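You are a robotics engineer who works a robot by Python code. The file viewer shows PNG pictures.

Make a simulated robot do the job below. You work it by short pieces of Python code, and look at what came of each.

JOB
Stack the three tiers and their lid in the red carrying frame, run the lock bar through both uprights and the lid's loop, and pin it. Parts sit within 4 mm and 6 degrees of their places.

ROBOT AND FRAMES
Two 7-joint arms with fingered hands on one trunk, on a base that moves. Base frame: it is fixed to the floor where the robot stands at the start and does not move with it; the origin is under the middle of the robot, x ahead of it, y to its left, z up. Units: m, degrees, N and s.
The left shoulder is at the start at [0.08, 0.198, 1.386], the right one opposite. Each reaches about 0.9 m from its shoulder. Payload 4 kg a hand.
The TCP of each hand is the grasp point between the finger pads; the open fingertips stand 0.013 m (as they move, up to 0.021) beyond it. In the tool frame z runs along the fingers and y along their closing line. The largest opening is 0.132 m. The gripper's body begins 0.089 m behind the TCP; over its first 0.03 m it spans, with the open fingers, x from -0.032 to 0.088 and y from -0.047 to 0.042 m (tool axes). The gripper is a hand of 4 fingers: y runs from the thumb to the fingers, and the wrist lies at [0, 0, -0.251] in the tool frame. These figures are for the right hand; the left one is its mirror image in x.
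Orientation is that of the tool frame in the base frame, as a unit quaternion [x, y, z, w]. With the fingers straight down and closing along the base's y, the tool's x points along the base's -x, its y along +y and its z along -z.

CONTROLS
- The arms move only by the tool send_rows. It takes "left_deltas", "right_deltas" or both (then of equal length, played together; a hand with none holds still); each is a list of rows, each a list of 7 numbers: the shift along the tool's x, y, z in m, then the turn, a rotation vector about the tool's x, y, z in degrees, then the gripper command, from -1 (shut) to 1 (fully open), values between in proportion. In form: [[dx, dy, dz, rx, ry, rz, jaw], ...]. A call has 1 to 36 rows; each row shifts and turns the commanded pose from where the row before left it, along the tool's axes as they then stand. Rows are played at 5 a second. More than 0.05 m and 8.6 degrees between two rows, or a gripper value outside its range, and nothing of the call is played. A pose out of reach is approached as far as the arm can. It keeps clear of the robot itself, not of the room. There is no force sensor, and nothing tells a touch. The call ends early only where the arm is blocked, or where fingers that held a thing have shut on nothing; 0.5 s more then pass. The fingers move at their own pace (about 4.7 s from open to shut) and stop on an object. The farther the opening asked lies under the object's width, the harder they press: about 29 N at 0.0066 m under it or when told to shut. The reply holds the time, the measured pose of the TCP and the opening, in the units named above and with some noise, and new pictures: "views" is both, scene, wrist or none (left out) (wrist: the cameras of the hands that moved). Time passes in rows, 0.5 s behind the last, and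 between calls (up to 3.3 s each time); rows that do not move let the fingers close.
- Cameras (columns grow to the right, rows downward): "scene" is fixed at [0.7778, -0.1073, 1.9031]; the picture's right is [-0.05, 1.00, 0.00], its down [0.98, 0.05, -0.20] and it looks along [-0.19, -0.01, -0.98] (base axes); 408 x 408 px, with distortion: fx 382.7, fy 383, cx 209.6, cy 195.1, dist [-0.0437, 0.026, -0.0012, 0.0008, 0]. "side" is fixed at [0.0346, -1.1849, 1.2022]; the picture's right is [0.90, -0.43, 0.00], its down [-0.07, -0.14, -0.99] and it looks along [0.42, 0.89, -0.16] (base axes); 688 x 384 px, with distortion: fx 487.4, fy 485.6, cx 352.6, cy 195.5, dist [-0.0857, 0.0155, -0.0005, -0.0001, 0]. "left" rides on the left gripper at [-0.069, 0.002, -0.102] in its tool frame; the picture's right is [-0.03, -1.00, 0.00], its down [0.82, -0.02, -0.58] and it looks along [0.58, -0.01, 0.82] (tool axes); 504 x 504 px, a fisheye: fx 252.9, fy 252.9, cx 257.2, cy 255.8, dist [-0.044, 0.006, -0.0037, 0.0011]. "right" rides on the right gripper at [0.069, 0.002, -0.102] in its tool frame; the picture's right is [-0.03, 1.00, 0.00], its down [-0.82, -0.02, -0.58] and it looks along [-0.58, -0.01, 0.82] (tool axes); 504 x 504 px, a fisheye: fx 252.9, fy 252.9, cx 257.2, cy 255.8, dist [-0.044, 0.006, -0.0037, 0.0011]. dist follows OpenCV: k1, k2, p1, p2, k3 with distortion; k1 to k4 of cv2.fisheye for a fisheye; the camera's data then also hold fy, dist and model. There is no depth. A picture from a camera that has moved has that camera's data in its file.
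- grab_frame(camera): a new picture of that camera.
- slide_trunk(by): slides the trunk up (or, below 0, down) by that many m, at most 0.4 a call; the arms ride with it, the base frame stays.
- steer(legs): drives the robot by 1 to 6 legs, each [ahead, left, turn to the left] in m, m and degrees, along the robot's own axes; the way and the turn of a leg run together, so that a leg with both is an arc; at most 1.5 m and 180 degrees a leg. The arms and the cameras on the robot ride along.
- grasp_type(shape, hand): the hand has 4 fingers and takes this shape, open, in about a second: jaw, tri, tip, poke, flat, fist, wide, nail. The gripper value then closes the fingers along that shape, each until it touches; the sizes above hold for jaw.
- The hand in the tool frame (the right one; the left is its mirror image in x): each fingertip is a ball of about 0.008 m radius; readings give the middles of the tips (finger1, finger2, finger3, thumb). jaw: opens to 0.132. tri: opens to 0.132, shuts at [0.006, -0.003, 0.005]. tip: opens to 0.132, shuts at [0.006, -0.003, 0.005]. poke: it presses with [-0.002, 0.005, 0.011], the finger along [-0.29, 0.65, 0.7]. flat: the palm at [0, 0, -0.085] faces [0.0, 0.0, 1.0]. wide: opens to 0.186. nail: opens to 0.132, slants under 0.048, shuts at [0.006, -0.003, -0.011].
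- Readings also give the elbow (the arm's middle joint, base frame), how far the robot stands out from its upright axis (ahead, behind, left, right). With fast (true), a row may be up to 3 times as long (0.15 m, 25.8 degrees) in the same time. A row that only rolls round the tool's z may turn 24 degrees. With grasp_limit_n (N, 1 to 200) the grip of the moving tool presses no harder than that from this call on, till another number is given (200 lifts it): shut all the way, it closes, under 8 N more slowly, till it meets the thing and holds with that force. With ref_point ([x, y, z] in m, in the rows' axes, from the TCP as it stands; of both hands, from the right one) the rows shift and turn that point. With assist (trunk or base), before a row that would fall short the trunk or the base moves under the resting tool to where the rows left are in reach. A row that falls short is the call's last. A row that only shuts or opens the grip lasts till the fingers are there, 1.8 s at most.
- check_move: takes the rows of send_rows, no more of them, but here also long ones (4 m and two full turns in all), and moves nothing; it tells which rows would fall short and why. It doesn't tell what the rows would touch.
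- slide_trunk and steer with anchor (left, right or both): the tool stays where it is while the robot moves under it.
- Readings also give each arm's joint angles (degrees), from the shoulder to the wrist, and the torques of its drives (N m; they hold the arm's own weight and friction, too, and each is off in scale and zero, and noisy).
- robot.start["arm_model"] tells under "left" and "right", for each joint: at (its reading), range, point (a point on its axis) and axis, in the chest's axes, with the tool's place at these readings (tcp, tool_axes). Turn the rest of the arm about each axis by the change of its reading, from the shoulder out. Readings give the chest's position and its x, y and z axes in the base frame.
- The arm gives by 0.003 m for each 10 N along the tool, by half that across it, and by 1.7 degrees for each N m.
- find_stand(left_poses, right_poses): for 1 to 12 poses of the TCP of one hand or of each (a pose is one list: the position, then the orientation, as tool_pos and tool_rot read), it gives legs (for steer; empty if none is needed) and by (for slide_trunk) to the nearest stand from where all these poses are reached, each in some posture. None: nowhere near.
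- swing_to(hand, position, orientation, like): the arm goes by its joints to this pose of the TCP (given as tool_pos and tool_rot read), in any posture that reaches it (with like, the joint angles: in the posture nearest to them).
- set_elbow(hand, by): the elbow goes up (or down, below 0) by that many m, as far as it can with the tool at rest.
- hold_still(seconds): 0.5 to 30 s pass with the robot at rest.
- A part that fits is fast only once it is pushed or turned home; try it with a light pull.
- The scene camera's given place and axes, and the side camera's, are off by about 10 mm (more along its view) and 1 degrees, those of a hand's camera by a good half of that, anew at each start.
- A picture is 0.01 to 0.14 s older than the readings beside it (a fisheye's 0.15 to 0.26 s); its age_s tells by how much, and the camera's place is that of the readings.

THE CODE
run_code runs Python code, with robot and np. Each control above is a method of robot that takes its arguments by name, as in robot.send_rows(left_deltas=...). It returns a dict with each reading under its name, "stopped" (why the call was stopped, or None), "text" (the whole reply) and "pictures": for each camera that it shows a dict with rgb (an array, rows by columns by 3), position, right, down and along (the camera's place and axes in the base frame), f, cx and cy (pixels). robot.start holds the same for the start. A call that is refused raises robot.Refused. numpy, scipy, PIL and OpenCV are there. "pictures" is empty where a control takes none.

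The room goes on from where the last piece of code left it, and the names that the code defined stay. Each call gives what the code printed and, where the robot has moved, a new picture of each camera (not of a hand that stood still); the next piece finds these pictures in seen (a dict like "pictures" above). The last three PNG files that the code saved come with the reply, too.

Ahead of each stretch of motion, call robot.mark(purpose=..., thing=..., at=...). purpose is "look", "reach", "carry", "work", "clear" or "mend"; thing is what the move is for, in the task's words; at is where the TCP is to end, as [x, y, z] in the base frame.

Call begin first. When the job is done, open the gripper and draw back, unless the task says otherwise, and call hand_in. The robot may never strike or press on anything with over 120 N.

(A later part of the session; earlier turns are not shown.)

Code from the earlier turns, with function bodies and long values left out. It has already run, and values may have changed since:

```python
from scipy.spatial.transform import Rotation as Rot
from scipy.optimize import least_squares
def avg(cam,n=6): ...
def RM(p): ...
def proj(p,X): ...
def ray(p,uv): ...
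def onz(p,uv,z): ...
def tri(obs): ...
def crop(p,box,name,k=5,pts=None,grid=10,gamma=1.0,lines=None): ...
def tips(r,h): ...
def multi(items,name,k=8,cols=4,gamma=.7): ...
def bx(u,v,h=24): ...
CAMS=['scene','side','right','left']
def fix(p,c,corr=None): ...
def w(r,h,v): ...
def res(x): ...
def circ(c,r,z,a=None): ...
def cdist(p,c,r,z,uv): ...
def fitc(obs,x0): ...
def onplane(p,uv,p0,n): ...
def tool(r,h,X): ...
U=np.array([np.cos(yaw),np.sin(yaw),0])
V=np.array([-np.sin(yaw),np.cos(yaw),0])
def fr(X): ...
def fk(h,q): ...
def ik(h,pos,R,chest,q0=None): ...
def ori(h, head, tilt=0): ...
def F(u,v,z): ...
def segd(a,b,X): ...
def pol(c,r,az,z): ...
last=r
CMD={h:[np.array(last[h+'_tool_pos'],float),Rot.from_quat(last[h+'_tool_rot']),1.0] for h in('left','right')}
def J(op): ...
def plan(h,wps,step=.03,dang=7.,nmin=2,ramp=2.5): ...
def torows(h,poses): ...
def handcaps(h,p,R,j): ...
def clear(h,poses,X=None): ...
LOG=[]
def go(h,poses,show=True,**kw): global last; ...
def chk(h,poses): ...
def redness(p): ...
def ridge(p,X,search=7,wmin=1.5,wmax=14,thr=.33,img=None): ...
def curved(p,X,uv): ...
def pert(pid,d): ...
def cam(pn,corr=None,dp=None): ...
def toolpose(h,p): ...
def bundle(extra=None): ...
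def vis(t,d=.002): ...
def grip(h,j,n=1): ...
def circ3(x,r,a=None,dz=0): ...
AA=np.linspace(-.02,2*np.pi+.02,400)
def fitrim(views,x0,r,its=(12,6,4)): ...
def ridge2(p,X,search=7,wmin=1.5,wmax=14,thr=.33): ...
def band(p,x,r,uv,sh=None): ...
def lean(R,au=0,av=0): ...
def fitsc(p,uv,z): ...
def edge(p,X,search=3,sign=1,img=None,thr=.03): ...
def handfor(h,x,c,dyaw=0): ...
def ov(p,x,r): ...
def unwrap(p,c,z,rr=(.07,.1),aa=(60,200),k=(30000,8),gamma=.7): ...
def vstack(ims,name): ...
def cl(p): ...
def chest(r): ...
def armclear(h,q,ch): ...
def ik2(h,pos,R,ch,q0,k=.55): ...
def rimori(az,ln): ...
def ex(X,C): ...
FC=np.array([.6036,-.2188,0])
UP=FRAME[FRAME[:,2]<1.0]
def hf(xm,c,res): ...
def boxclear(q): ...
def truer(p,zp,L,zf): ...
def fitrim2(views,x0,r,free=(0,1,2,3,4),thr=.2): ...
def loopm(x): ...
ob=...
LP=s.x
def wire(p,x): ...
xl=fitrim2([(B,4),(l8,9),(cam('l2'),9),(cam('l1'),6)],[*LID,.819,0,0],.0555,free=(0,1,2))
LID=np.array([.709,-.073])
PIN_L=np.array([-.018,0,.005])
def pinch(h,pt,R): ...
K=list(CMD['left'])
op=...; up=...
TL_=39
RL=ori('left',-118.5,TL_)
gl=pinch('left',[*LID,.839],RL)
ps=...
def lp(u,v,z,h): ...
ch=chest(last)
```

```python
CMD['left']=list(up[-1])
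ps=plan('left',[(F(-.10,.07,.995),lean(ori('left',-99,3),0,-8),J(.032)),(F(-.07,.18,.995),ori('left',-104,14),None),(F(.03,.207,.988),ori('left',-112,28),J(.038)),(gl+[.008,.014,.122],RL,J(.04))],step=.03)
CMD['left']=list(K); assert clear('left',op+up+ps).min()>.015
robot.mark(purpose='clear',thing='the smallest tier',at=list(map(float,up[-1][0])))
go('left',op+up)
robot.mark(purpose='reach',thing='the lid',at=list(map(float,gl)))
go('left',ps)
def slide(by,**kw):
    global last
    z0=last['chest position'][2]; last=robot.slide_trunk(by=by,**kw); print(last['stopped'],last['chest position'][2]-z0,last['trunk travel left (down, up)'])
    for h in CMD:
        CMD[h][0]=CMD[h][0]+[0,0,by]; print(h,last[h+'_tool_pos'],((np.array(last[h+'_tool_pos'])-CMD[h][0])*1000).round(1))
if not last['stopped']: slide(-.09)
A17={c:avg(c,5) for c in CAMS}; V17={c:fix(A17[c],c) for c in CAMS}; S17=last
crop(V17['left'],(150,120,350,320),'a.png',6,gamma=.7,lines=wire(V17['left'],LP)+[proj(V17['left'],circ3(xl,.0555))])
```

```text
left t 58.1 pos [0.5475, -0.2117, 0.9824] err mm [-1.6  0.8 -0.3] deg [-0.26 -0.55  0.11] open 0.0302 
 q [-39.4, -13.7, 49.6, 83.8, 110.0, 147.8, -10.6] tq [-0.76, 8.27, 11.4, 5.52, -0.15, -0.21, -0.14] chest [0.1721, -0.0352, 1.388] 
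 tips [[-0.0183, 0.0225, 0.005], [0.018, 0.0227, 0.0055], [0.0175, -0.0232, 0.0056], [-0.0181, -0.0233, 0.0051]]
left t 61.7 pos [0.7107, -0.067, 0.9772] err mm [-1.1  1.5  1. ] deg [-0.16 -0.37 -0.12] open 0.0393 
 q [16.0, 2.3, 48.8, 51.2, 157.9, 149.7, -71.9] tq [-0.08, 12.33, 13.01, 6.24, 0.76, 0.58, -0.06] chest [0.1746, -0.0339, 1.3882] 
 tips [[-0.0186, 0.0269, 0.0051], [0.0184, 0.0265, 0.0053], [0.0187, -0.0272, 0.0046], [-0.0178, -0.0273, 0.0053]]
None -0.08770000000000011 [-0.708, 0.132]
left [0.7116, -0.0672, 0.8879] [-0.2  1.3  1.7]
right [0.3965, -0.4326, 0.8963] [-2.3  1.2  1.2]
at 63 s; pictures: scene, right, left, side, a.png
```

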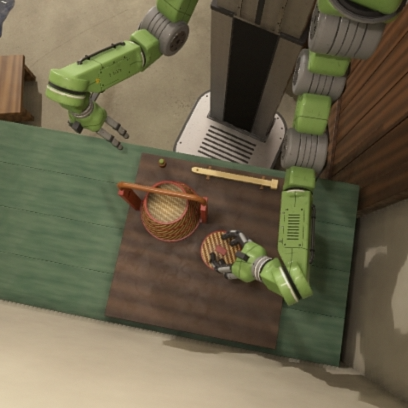

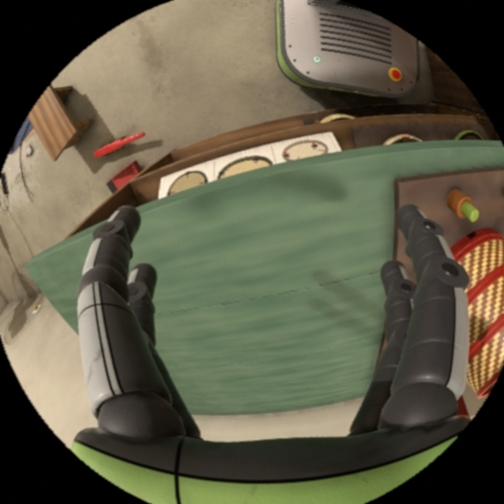

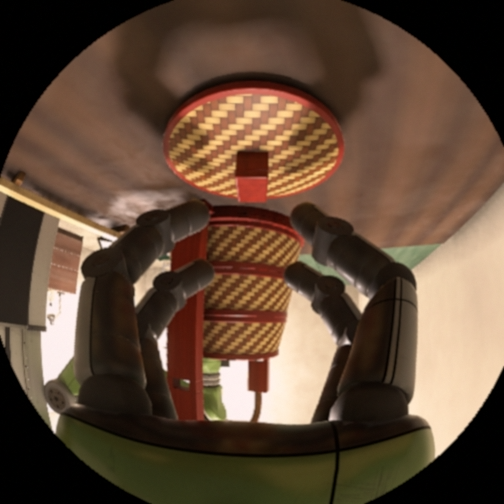

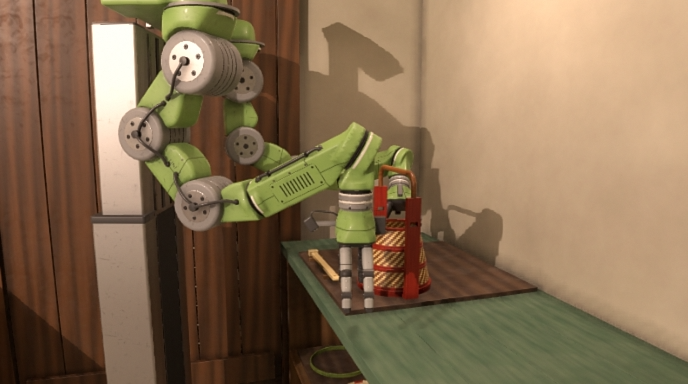

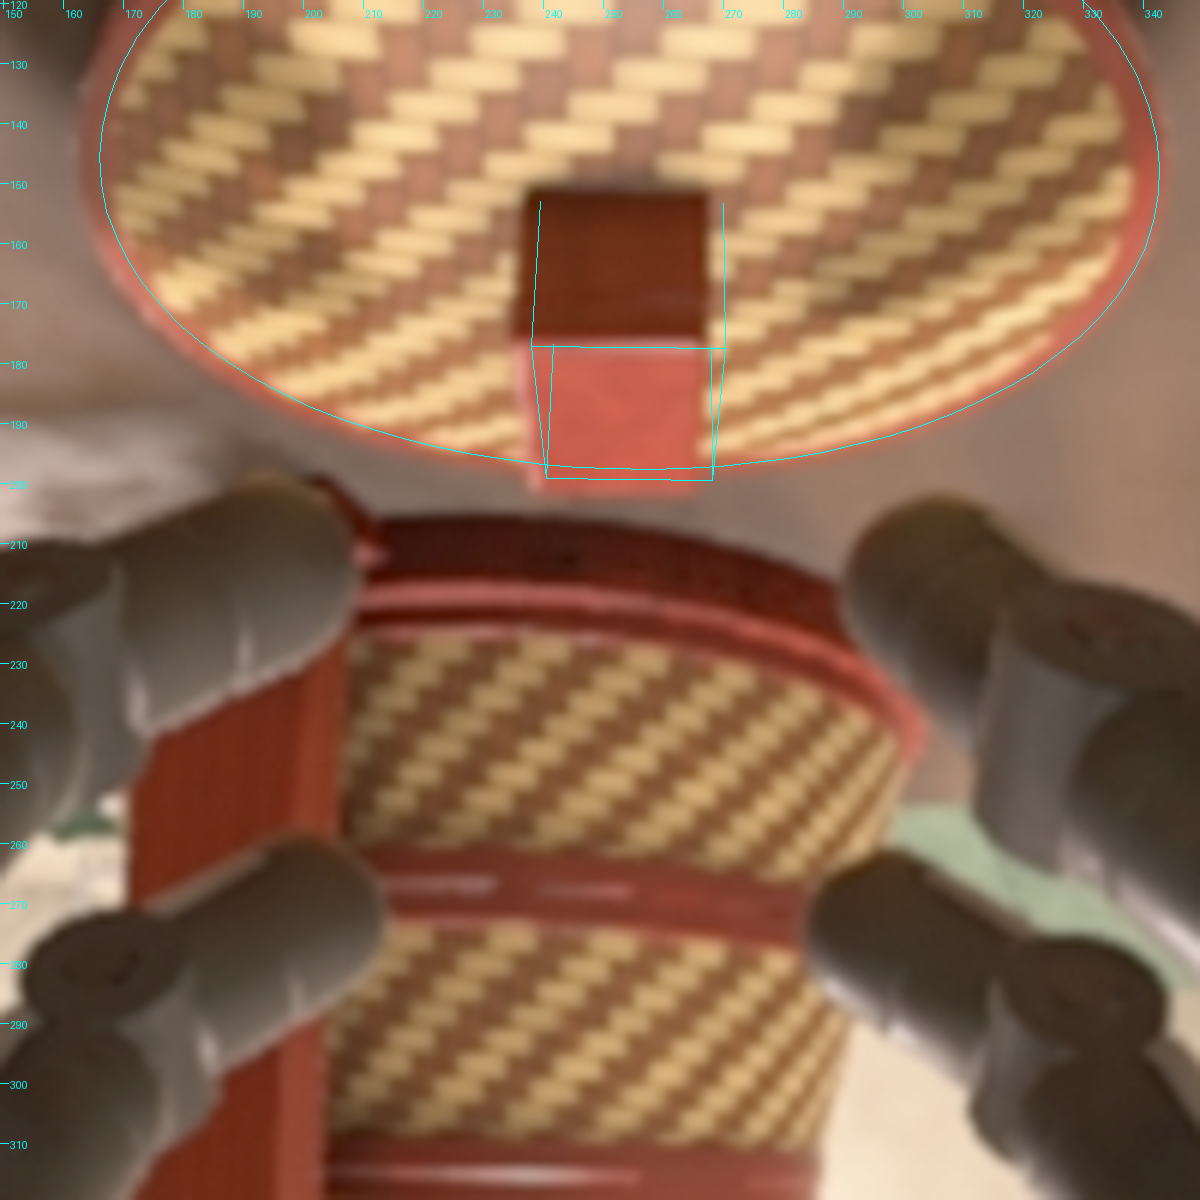

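```python
p=V17['left']
ob2=[(p,(1,-1,1),(234.8,176)),(p,(1,1,1),(267.2,175.7)),(p,(-1,-1,1),(237.6,202)),(p,(-1,1,1),(265,201.5)),(p,(1,-1,0),(237,150.7)),(p,(1,1,0),(267,151.2))]
def fitloop(ob,x0,prior=None):
    def f(x):
        r=np.concatenate([proj(p,loopm(x)(i,j,x[5] if k else x[6]))[0]-uv for p,(i,j,k),uv in ob]); return r if prior is None else np.r_[r,prior(x)]
    s=least_squares(f,x0,x_scale=.01); print(s.x,np.degrees(s.x[2]).round(1),s.fun.round(1)); return s.x
xl2=fitrim2([(p,12)],xl,.0555,free=(0,1,2)); print(xl2)
LP=fitloop(ob+ob2,LP)
LP2=fitloop(ob2,LP,lambda x:(x[:2]-xl2[:2])/.0003)
print(w(last,'left',PIN_L))
crop(V17['scene'],(195,222,265,285),'a.png',14,lines=wire(V17['scene'],LP),pts=proj(V17['scene'],tips(last,'left')))
```

```text
[0.0834 0.1595 0.8214] [0. 0.] 0.93 [92]
[ 0.7079 -0.0721  0.8214  0.      0.    ]
[ 0.707  -0.0738  1.0784  0.0151  0.0087  0.8437  0.8259] 61.8 [-1.1 -1.  -0.  -0.6  0.3 -0.6 -0.7 -1.6 -0.9  0.2 -0.2  0.6 -0.6 -0.4  0.3 -0.1  0.3  0.7  0.4 -1.3  0.1 -0.3 -0.1  0.   0.3 -0.1]
[ 0.7079 -0.0721  1.0795  0.0155  0.0085  0.845   0.8278] 61.9 [ 0.  -0.3  0.   0.4  0.4 -0.5 -0.2  0.4 -0.4  0.   0.1 -0.1 -0.   0. ]
[ 0.7169 -0.0577  0.8727]
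at 63 s; pictures: a.png
```

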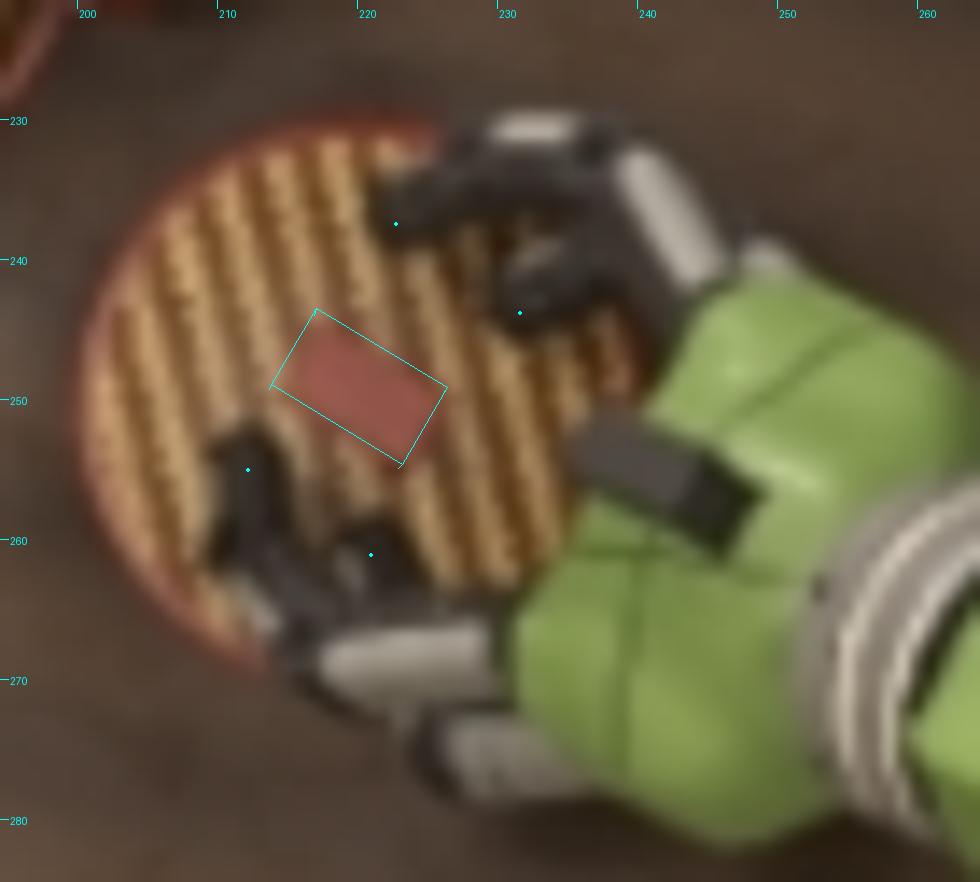

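```python
RL=ori('left',-118.1,TL_); gl=pinch('left',[.7087,-.0736,.8385],RL)
ps=plan('left',[(gl,RL,J(.032))],step=.012)
go('left',ps)
print(w(last,'left',PIN_L))
assert not last['stopped'] and np.linalg.norm(LOG[-1][1])<.004
go('left',[(gl,RL,-1.)]*2,grasp_limit_n=15)
A18={c:avg(c,4) for c in ['left','scene']}; V18={c:fix(A18[c],c) for c in A18}; S18=last; K18=list(CMD['left'])
x18,_=fitrim([(V18['left'],16)],xl2,.0555,its=(8,4,3))
crop(V18['left'],(130,90,370,300),'a.png',5,gamma=.7,lines=wire(V18['left'],LP2)+[proj(V18['left'],circ3(xl2,.0555))])
```

```text
left t 64.8 pos [0.7022, -0.0815, 0.8551] err mm [-1.4  1.7  1.4] deg [-0.25 -0.34  0.03] open 0.032 
 q [14.1, 2.7, 41.7, 54.8, 164.2, 141.1, -65.2] tq [-0.59, 12.2, 12.28, 5.8, 0.82, 0.42, -0.03] chest [0.1737, -0.034, 1.3005] 
 tips [[-0.0179, 0.023, 0.0049], [0.0178, 0.024, 0.0048], [0.0176, -0.0238, 0.0046], [-0.018, -0.0241, 0.0047]]
[ 0.7074 -0.072   0.8399]
left t 67.0 pos [0.7025, -0.0813, 0.8549] err mm [-1.1  1.9  1.2] deg [-0.25 -0.34  0.03] open 0.0113 
 q [14.1, 2.7, 41.7, 54.8, 164.2, 141.1, -65.2] tq [-0.45, 11.48, 12.54, 6.3, 0.84, 0.56, -0.12] chest [0.1738, -0.034, 1.3005] 
 tips [[-0.0176, 0.0103, 0.0041], [0.0177, 0.0049, 0.0036], [0.0177, -0.0058, 0.0047], [-0.0185, -0.0167, 0.0053]]
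rim [ 0.7096 -0.0732  0.8219] frame [0.0852 0.1586 0.8219] tilt about U,V [-1.62  0.8 ] rms 0.43 [46]
at 67 s; pictures: scene, left, side, a.png
```

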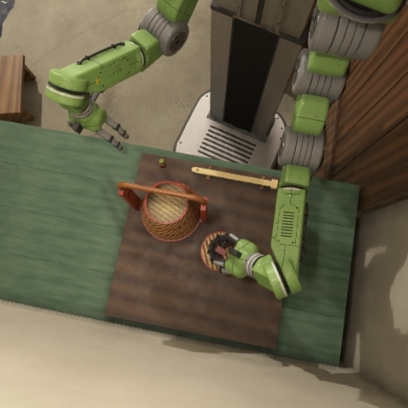

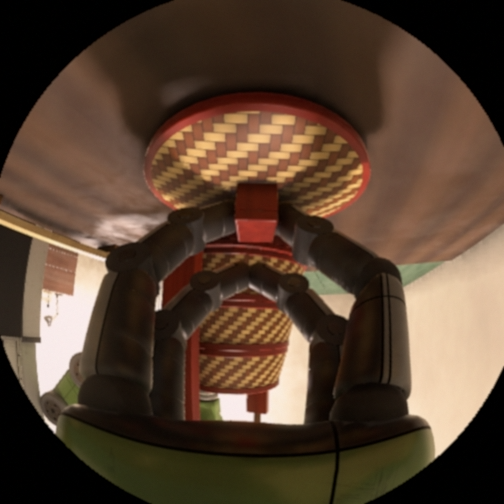

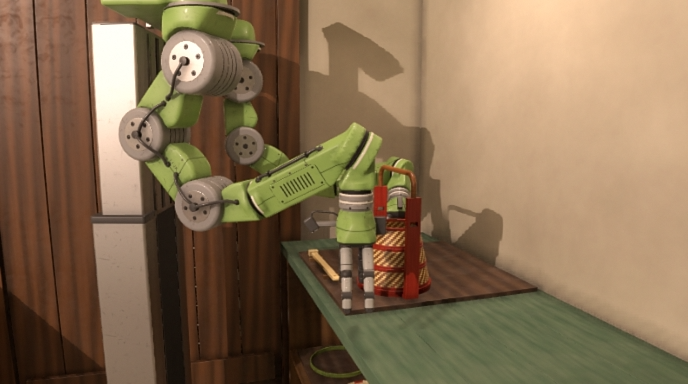

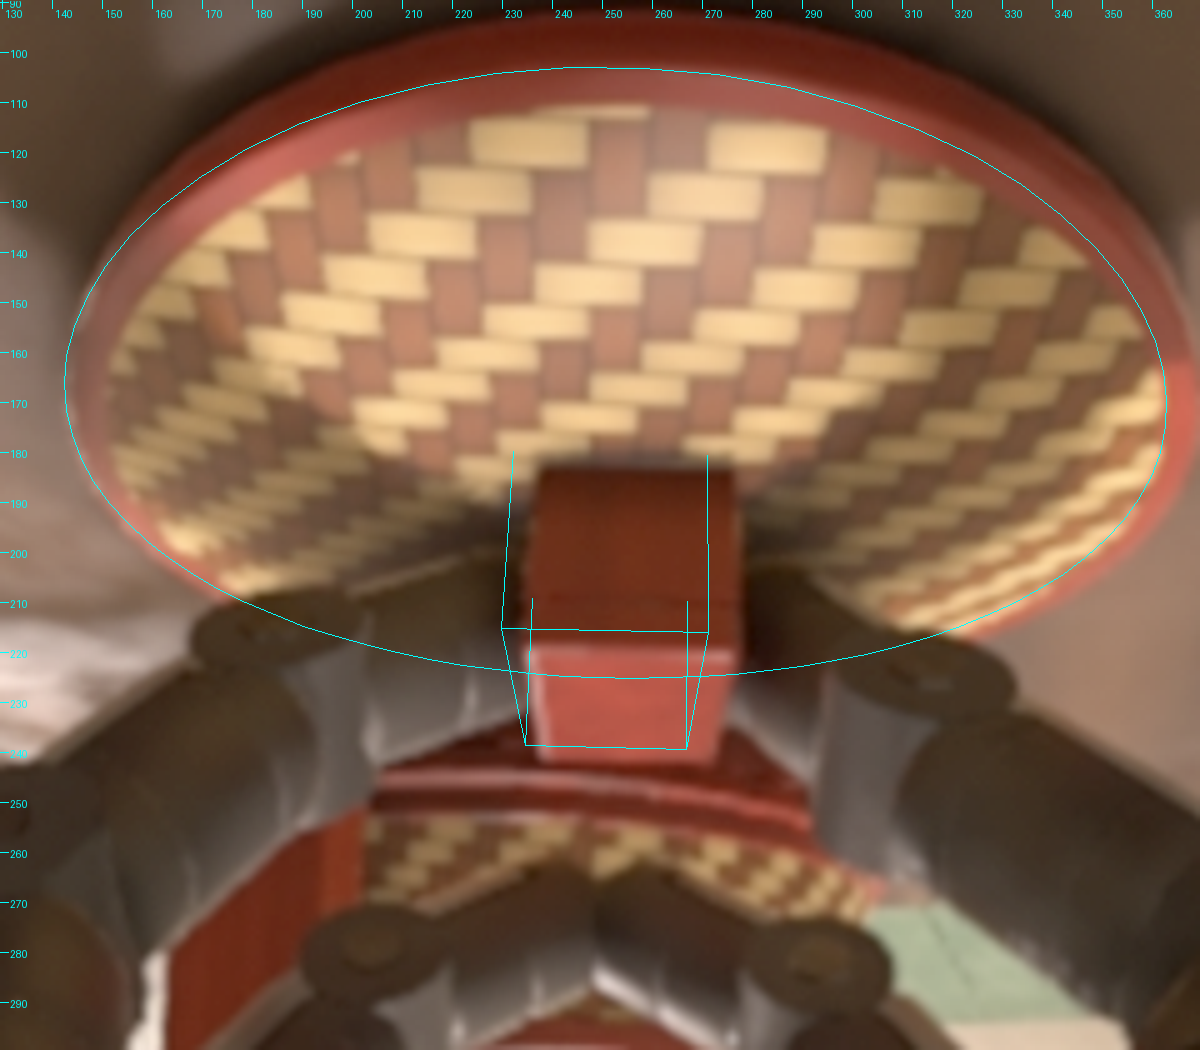

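```python
print('handle',fr(onplane(cam('side'),[(396,166.9),(396,171.6)],FC,V)))
PL=np.array([-.018,-.0027,.005])
def lp(u,v,z,h,t=39): R=ori('left',h,t); return (F(u,v,z)-R.apply(PL),R,None)
W=[lp(.088,.166,.875,-118),lp(.06,.185,.93,-112),lp(0,.198,.975,-98),lp(-.072,.165,.998,-76),lp(-.098,.095,1.003,-50),lp(-.088,.03,1.003,-24),lp(-.06,.002,1.002,-10),lp(-.03,-.001,1.0,-7.7)]
ps=plan('left',W,step=.024,dang=6.5,ramp=3.5); ps+=ps[-1:]
c=clear('left',ps); ct=np.array([np.linalg.norm((UP-(q[0]+q[1].apply(PL)))[:,:2],axis=1).min()-.057 for q in ps]); print(c.round(3),ct.round(3))
t_=robot.check_move(left_deltas=torows('left',ps))['text']; print(len(ps),t_)
assert c.min()>.015 and ct.min()>.012 and t_.startswith('every')
robot.mark(purpose='carry',thing='the lid',at=list(map(float,lp(0,0,.985,-7.7)[0])))
go('left',ps)
A19={c:avg(c,5) for c in CAMS}; V19={c:fix(A19[c],c) for c in CAMS}; S19=last
crop(V19['left'],(120,40,390,300),'a.png',5,gamma=.7,lines=[proj(V19['left'],circ(FC,.0555,.9595))])
multi([(V19['scene'],(115,150,215,250)),(V19['side'],(345,155,445,255))],'b.png',k=8,cols=2)
```

```text
handle [[0.001  0.     1.0915]
 [0.0013 0.     1.0805]]
[0.049 0.052 0.054 0.054 0.052 0.051 0.053 0.055 0.054 0.049 0.044 0.044 0.044 0.044 0.047 0.048 0.048 0.051 0.056 0.063 0.068 0.059 0.047 0.036
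 0.031 0.031] [0.033 0.035 0.038 0.038 0.036 0.035 0.036 0.038 0.037 0.031 0.027 0.026 0.025 0.023 0.024 0.025 0.024 0.025 0.029 0.035 0.041 0.042 0.04  0.037
 0.036 0.036]
26 every row is in reach
left fingertips at the last pose, as now bent (base frame): [[0.569, -0.228, 1.002], [0.598, -0.227, 1.024], [0.599, -0.216, 1.024], [0.574, -0.201, 1.001]]
left t 72.6 pos [0.5816, -0.2183, 1.0164] err mm [-2.5  1.5  1.2] deg [-0.18 -0.58 -0.13] open 0.0105 
 q [-50.1, -14.2, 51.1, 97.1, 87.6, 141.4, 78.6] tq [-0.53, 7.86, 11.22, 6.06, -0.39, -0.8, -0.07] chest [0.1731, -0.0343, 1.2996] 
 tips [[-0.0174, 0.0114, 0.0057], [0.0177, 0.0049, 0.0036], [0.0177, -0.0058, 0.0047], [-0.0188, -0.0163, 0.0056]]
at 73 s; pictures: scene, left, side, a.png, b.png
```

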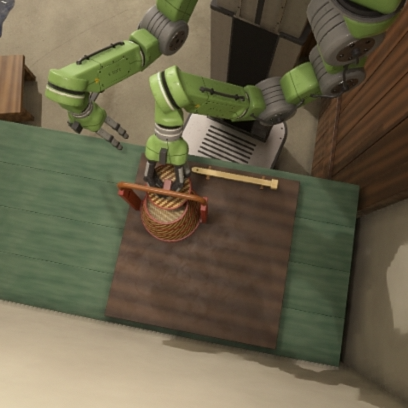

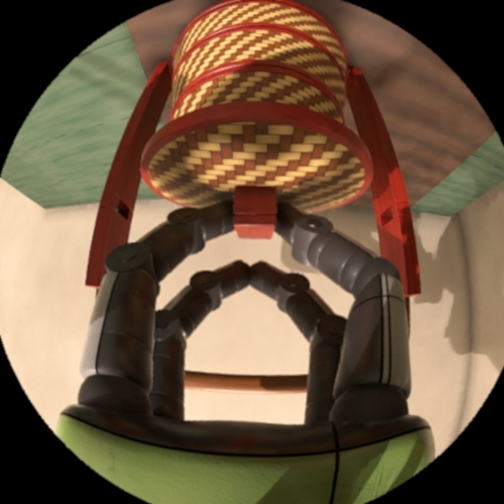

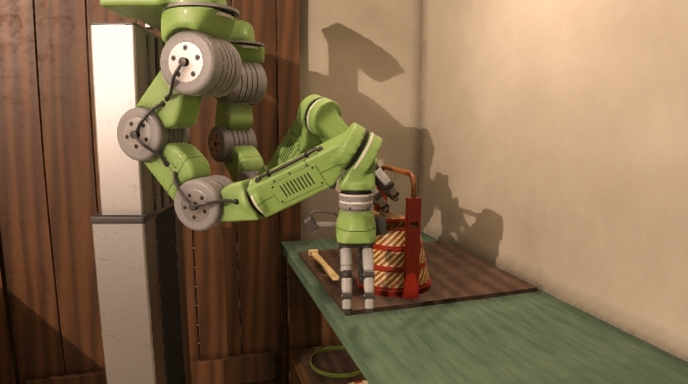

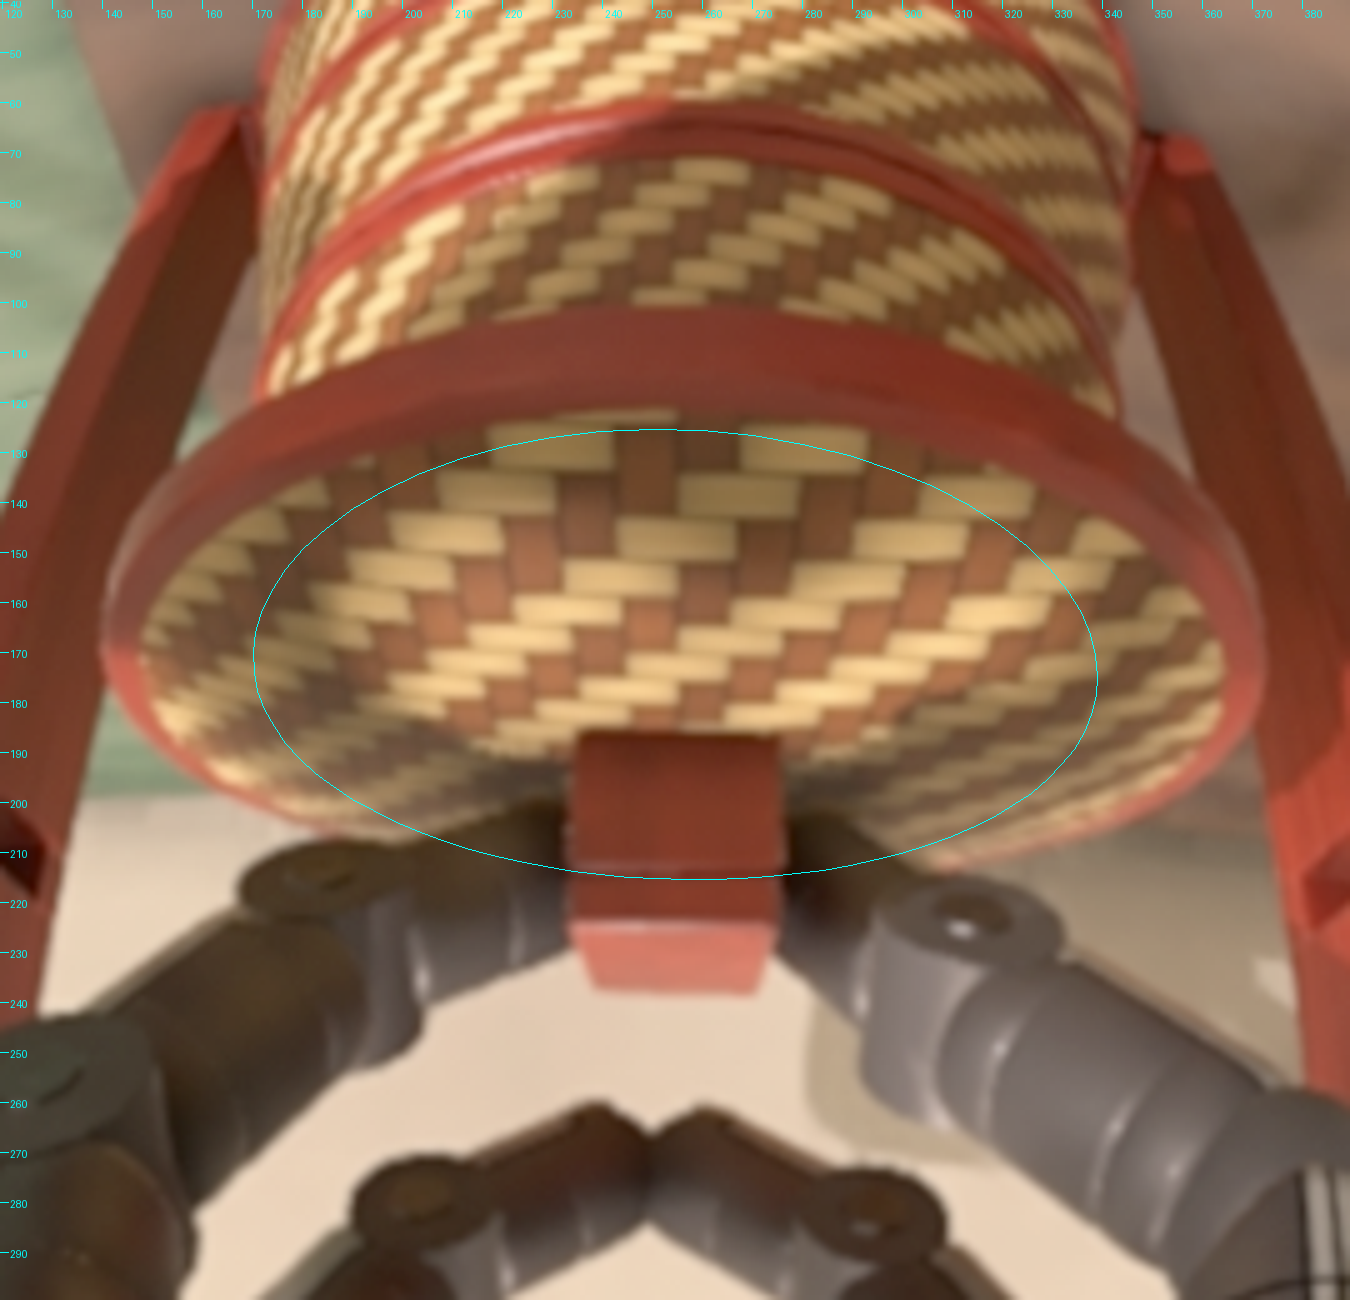

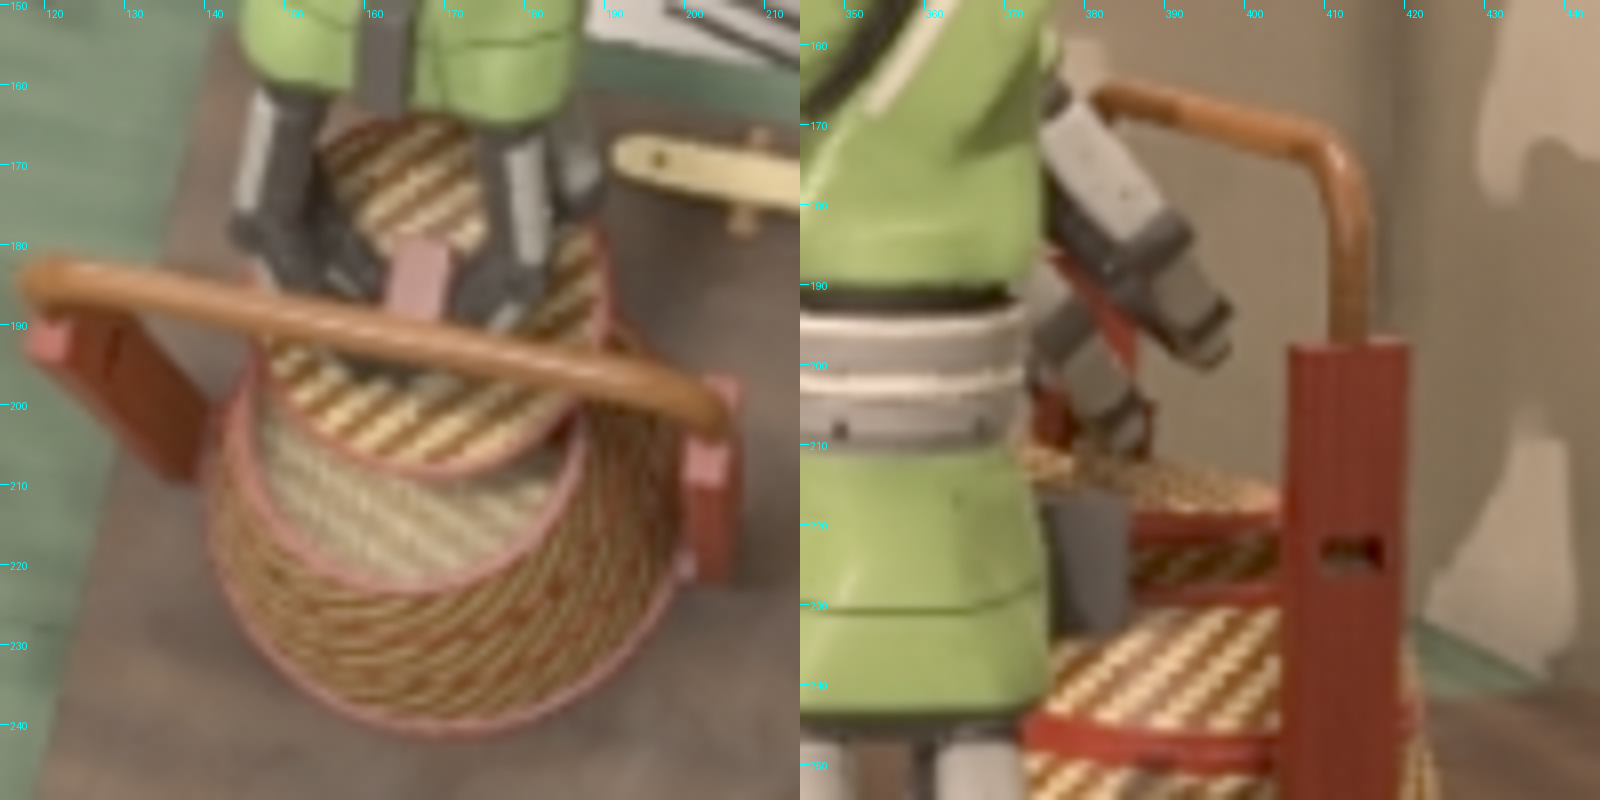

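```python
def yel(p):
    a=p['rgb'].astype(float); return a[...,1]/(a[...,0]+10)
a121=np.linspace(0,2*np.pi,121)
p=V17['left']; c=xl2[:2]
for sg in(1,-1):
    uv=edge(p,circ(c,.053,.8225,a121),search=4,sign=sg,img=yel(p),thr=.03)
    s=least_squares(lambda y:curved(p,circ(y[:2],y[2],.8225,AA),uv),[*c,.053],x_scale=.001,loss='cauchy',f_scale=.5); print(sg,len(uv),s.x,np.median(abs(s.fun)))
    if sg==1: u1=uv
    else: u2=uv
multi([(p,(150,70,360,215),u1),(p,(150,70,360,215),u2)],'a.png',k=5,cols=1)
```

```text
1 53 [ 0.7069 -0.074   0.0551] 0.30657328805000544
-1 103 [ 0.7086 -0.071   0.0527] 0.24971225998401972
at 73 s; pictures: a.png
```

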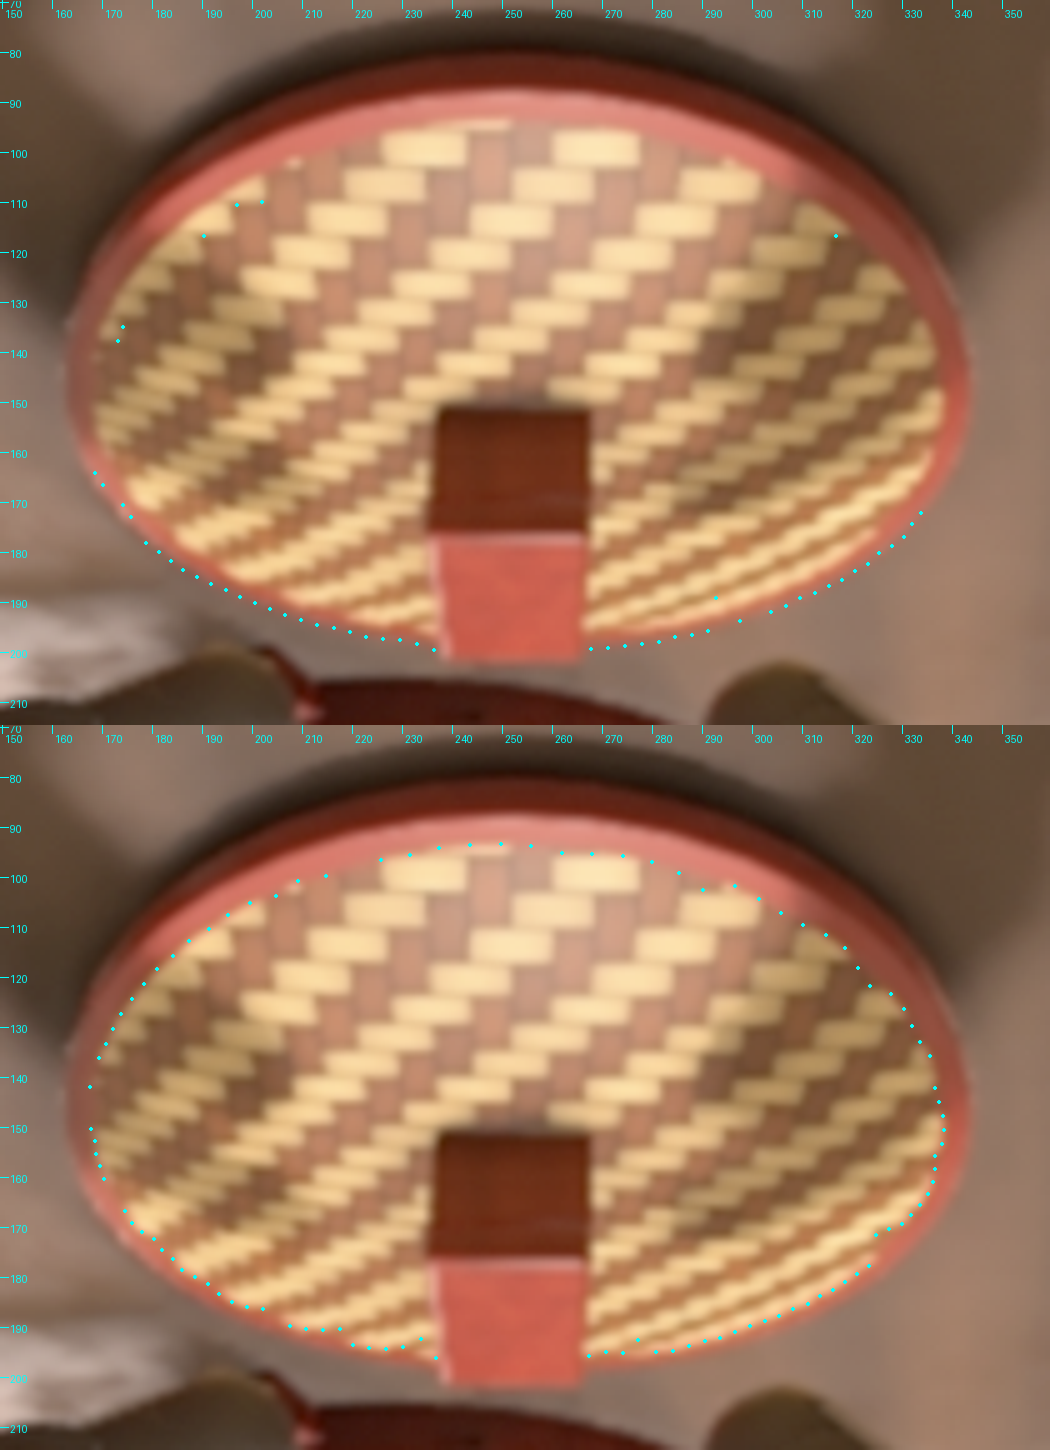

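```python
def lidT(y): return Rot.from_rotvec([y[3],y[4],0])*Rot.from_euler('z',y[5])
def lidpt(y,i,j,k): return lidT(y).apply([i*.0155,-j*.0085,.0233 if k else .0061])+y[:3]
def fitlid(p,cor,y0):
    y=np.array(y0,float); idx=[(1,-1,1),(1,1,1),(-1,-1,1),(-1,1,1),(1,-1,0),(1,1,0)]
    fc=lambda y:np.concatenate([proj(p,lidpt(y,*i))[0]-uv for i,uv in zip(idx,cor)])
    y=least_squares(fc,y,x_scale=.01).x
    for se in(6,3,2.5):
        uv=edge(p,circ3(y,.0531,a121),search=se,sign=-1,img=yel(p),thr=.05)
        s=least_squares(lambda y:np.r_[fc(y)*1.5,curved(p,circ3(y,.0531,AA),uv)],y,x_scale=.01,loss='cauchy',f_scale=.7); y=s.x
    print('lid',fr(y[:3])[0],'tilt U,V',np.degrees([y[3:5]@U[:2],y[3:5]@V[:2]]).round(2),'yaw',np.degrees(y[5]).round(1),s.fun[:12].round(1),np.median(abs(s.fun)).round(2),len(uv)); return y,uv
y17,_=fitlid(V17['left'],[o[2] for o in ob2],[.708,-.0722,.8217,0,0,1.08])
y18,_=fitlid(V18['left'],[(234.2,218.5),(277.3,219),(237,242),(272.3,242),(236.8,183),(276.8,183.3)],y17)
p=V19['left']; y19,uv=fitlid(p,[(232.6,223.5),(276,224),(237.8,238),(270.7,238.8),(234.8,185.7),(275.3,186.5)],[*F(-.03,0,.982),0,.1,3.0])
print('pinch',fr(w(last,'left',PL)),'cmd',fr(CMD['left'][0]+CMD['left'][1].apply(PL)))
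fitrim2([(V19['scene'],4.5)],y19[:5],.055,free=(0,1))
def framewire(p):
    L=[]
    for s in(1,-1):
        for u in(-.016,.016):
            for v in(.092,.104): L.append(proj(p,[F(u,s*v,z) for z in np.linspace(.808,1.0355,30)]))
        for v in(.092,.104): L.append(proj(p,[F(u,s*v,z) for u,z in[(-.0093,.974),(.0093,.974),(.0093,.984),(-.0093,.984),(-.0093,.974)]]))
    return L+[proj(p,[F(0,v,1.086) for v in np.linspace(-.08,.08,20)])]
crop(p,(70,0,440,410),'a.png',4,gamma=.7,grid=20,pts=uv,lines=framewire(p)+[proj(p,circ(FC,.0658,.9135))[25:48],proj(p,circ(FC,.076,.868))[25:48]])
crop(V19['side'],(365,190,425,240),'b.png',14,lines=[proj(V19['side'],circ3(y19,.0531)),proj(V19['side'],circ3(y19,.056,dz=-.007))])
```

```text
lid [0.0837 0.1599 0.8219] tilt U,V [-0.04  0.07] yaw 62.1 [ 0.1 -0.8  0.2  0.2  1.  -0.7  0.1  0.6 -0.5 -0.3  0.2 -0.5] 0.21 88
lid [0.0855 0.1589 0.823 ] tilt U,V [0.03 0.39] yaw 62.4 [ 1.3 -0.6 -1.1 -0.4  3.3 -1.  -1.1 -0.3  0.1 -0.9 -1.6 -0.5] 0.29 69
lid [-0.0353  0.001   0.9823] tilt U,V [-0.43  7.4 ] yaw 172.8 [ 1.8 -0.7 -1.5 -0.1  1.1 -1.2 -0.3 -1.4  1.2 -1.5 -0.3 -1.5] 0.3 76
pinch [[-0.0325  0.0002  1.0011]] cmd [[-0.03  -0.001  1.   ]]
[-0.0348  0.0009  0.9823] [-0.43  7.4 ] 0.5 [31]
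at 73 s; pictures: a.png, b.png
```

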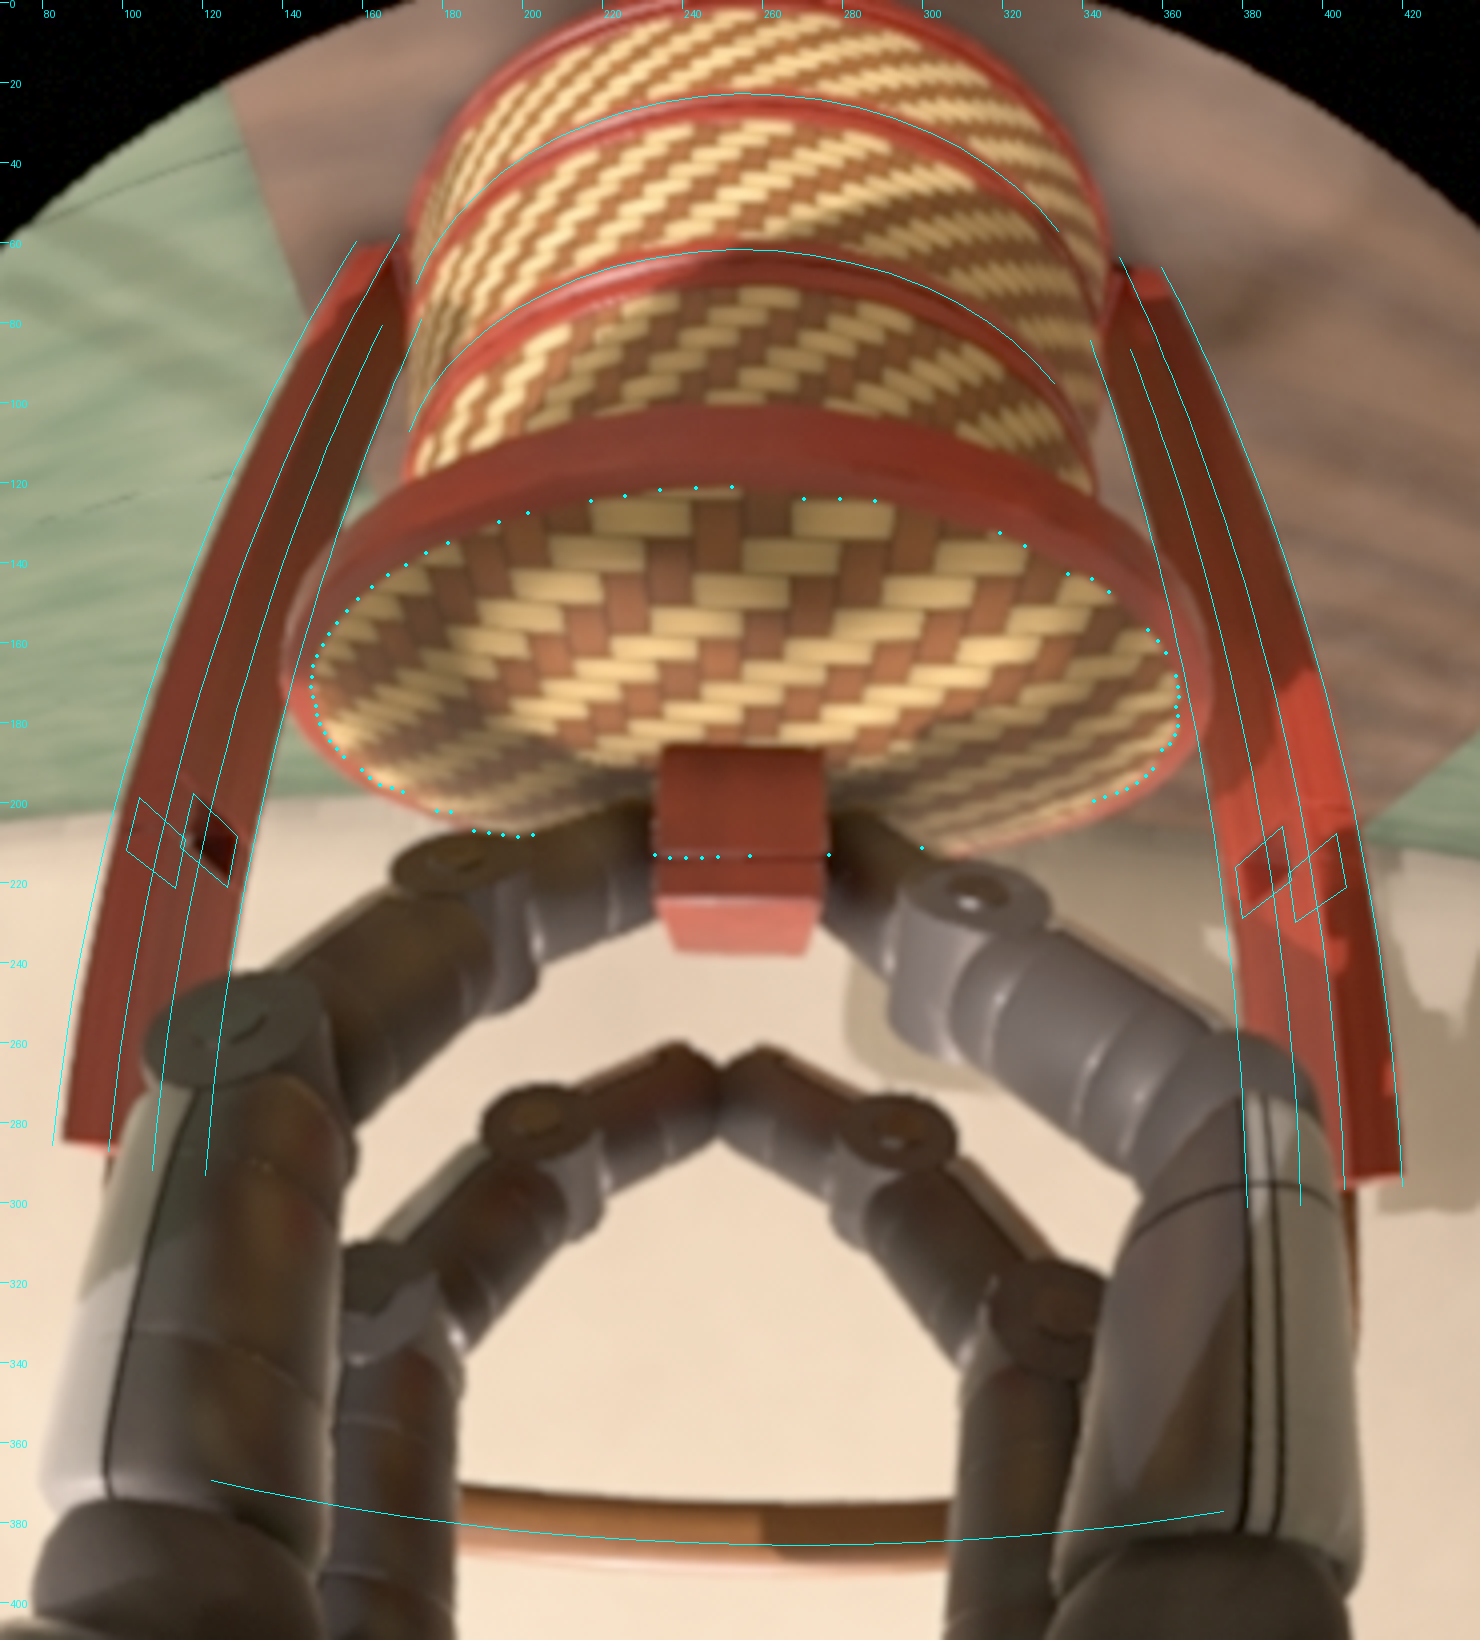

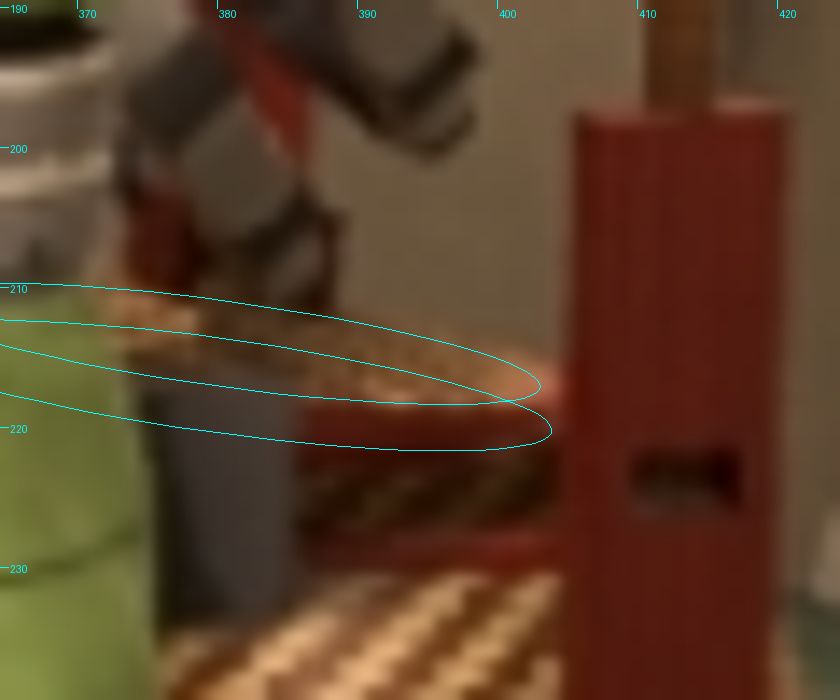

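```python
xm=y19[:5].copy(); xm[:3]=F(-.0353,.0007,.9823)
t1=handfor('left',xm,F(-.012,0,.982),-.4); t2=handfor('left',xm,F(0,0,.979),-.4)
ps=plan('left',[t1,t2],step=.011,dang=4,ramp=1.5); ps+=ps[-1:]
c=clear('left',ps); print(c.round(3)); assert c.min()>.013
go('left',ps)
A20={c:avg(c,5) for c in ['left','side','scene']}; V20={c:fix(A20[c],c) for c in A20}; S20=last
p=V20['left']
crop(p,(120,20,390,270),'a.png',5,gamma=.7,lines=[proj(p,circ(FC,.0555,.9595)),proj(p,circ(FC,.0658,.9135))[22:50]])
multi([(V20['scene'],(125,160,205,240)),(V20['side'],(355,165,435,245))],'b.png',k=10,cols=2)
```

```text
[0.027 0.023 0.018 0.015 0.015]
left t 73.8 pos [0.6135, -0.226, 1.0137] err mm [-1.1 -0.9  0. ] deg [ 0.03 -0.12  0.03] open 0.0107 
 q [-48.9, -11.1, 43.3, 99.6, 92.6, 128.2, 86.6] tq [-0.49, 8.1, 10.83, 6.07, -0.48, -0.92, -0.05] chest [0.1734, -0.0344, 1.2996] 
 tips [[-0.0174, 0.0114, 0.0057], [0.0177, 0.0049, 0.0036], [0.0177, -0.0058, 0.0047], [-0.0188, -0.0163, 0.0056]]
at 74 s; pictures: scene, left, side, a.png, b.png
```

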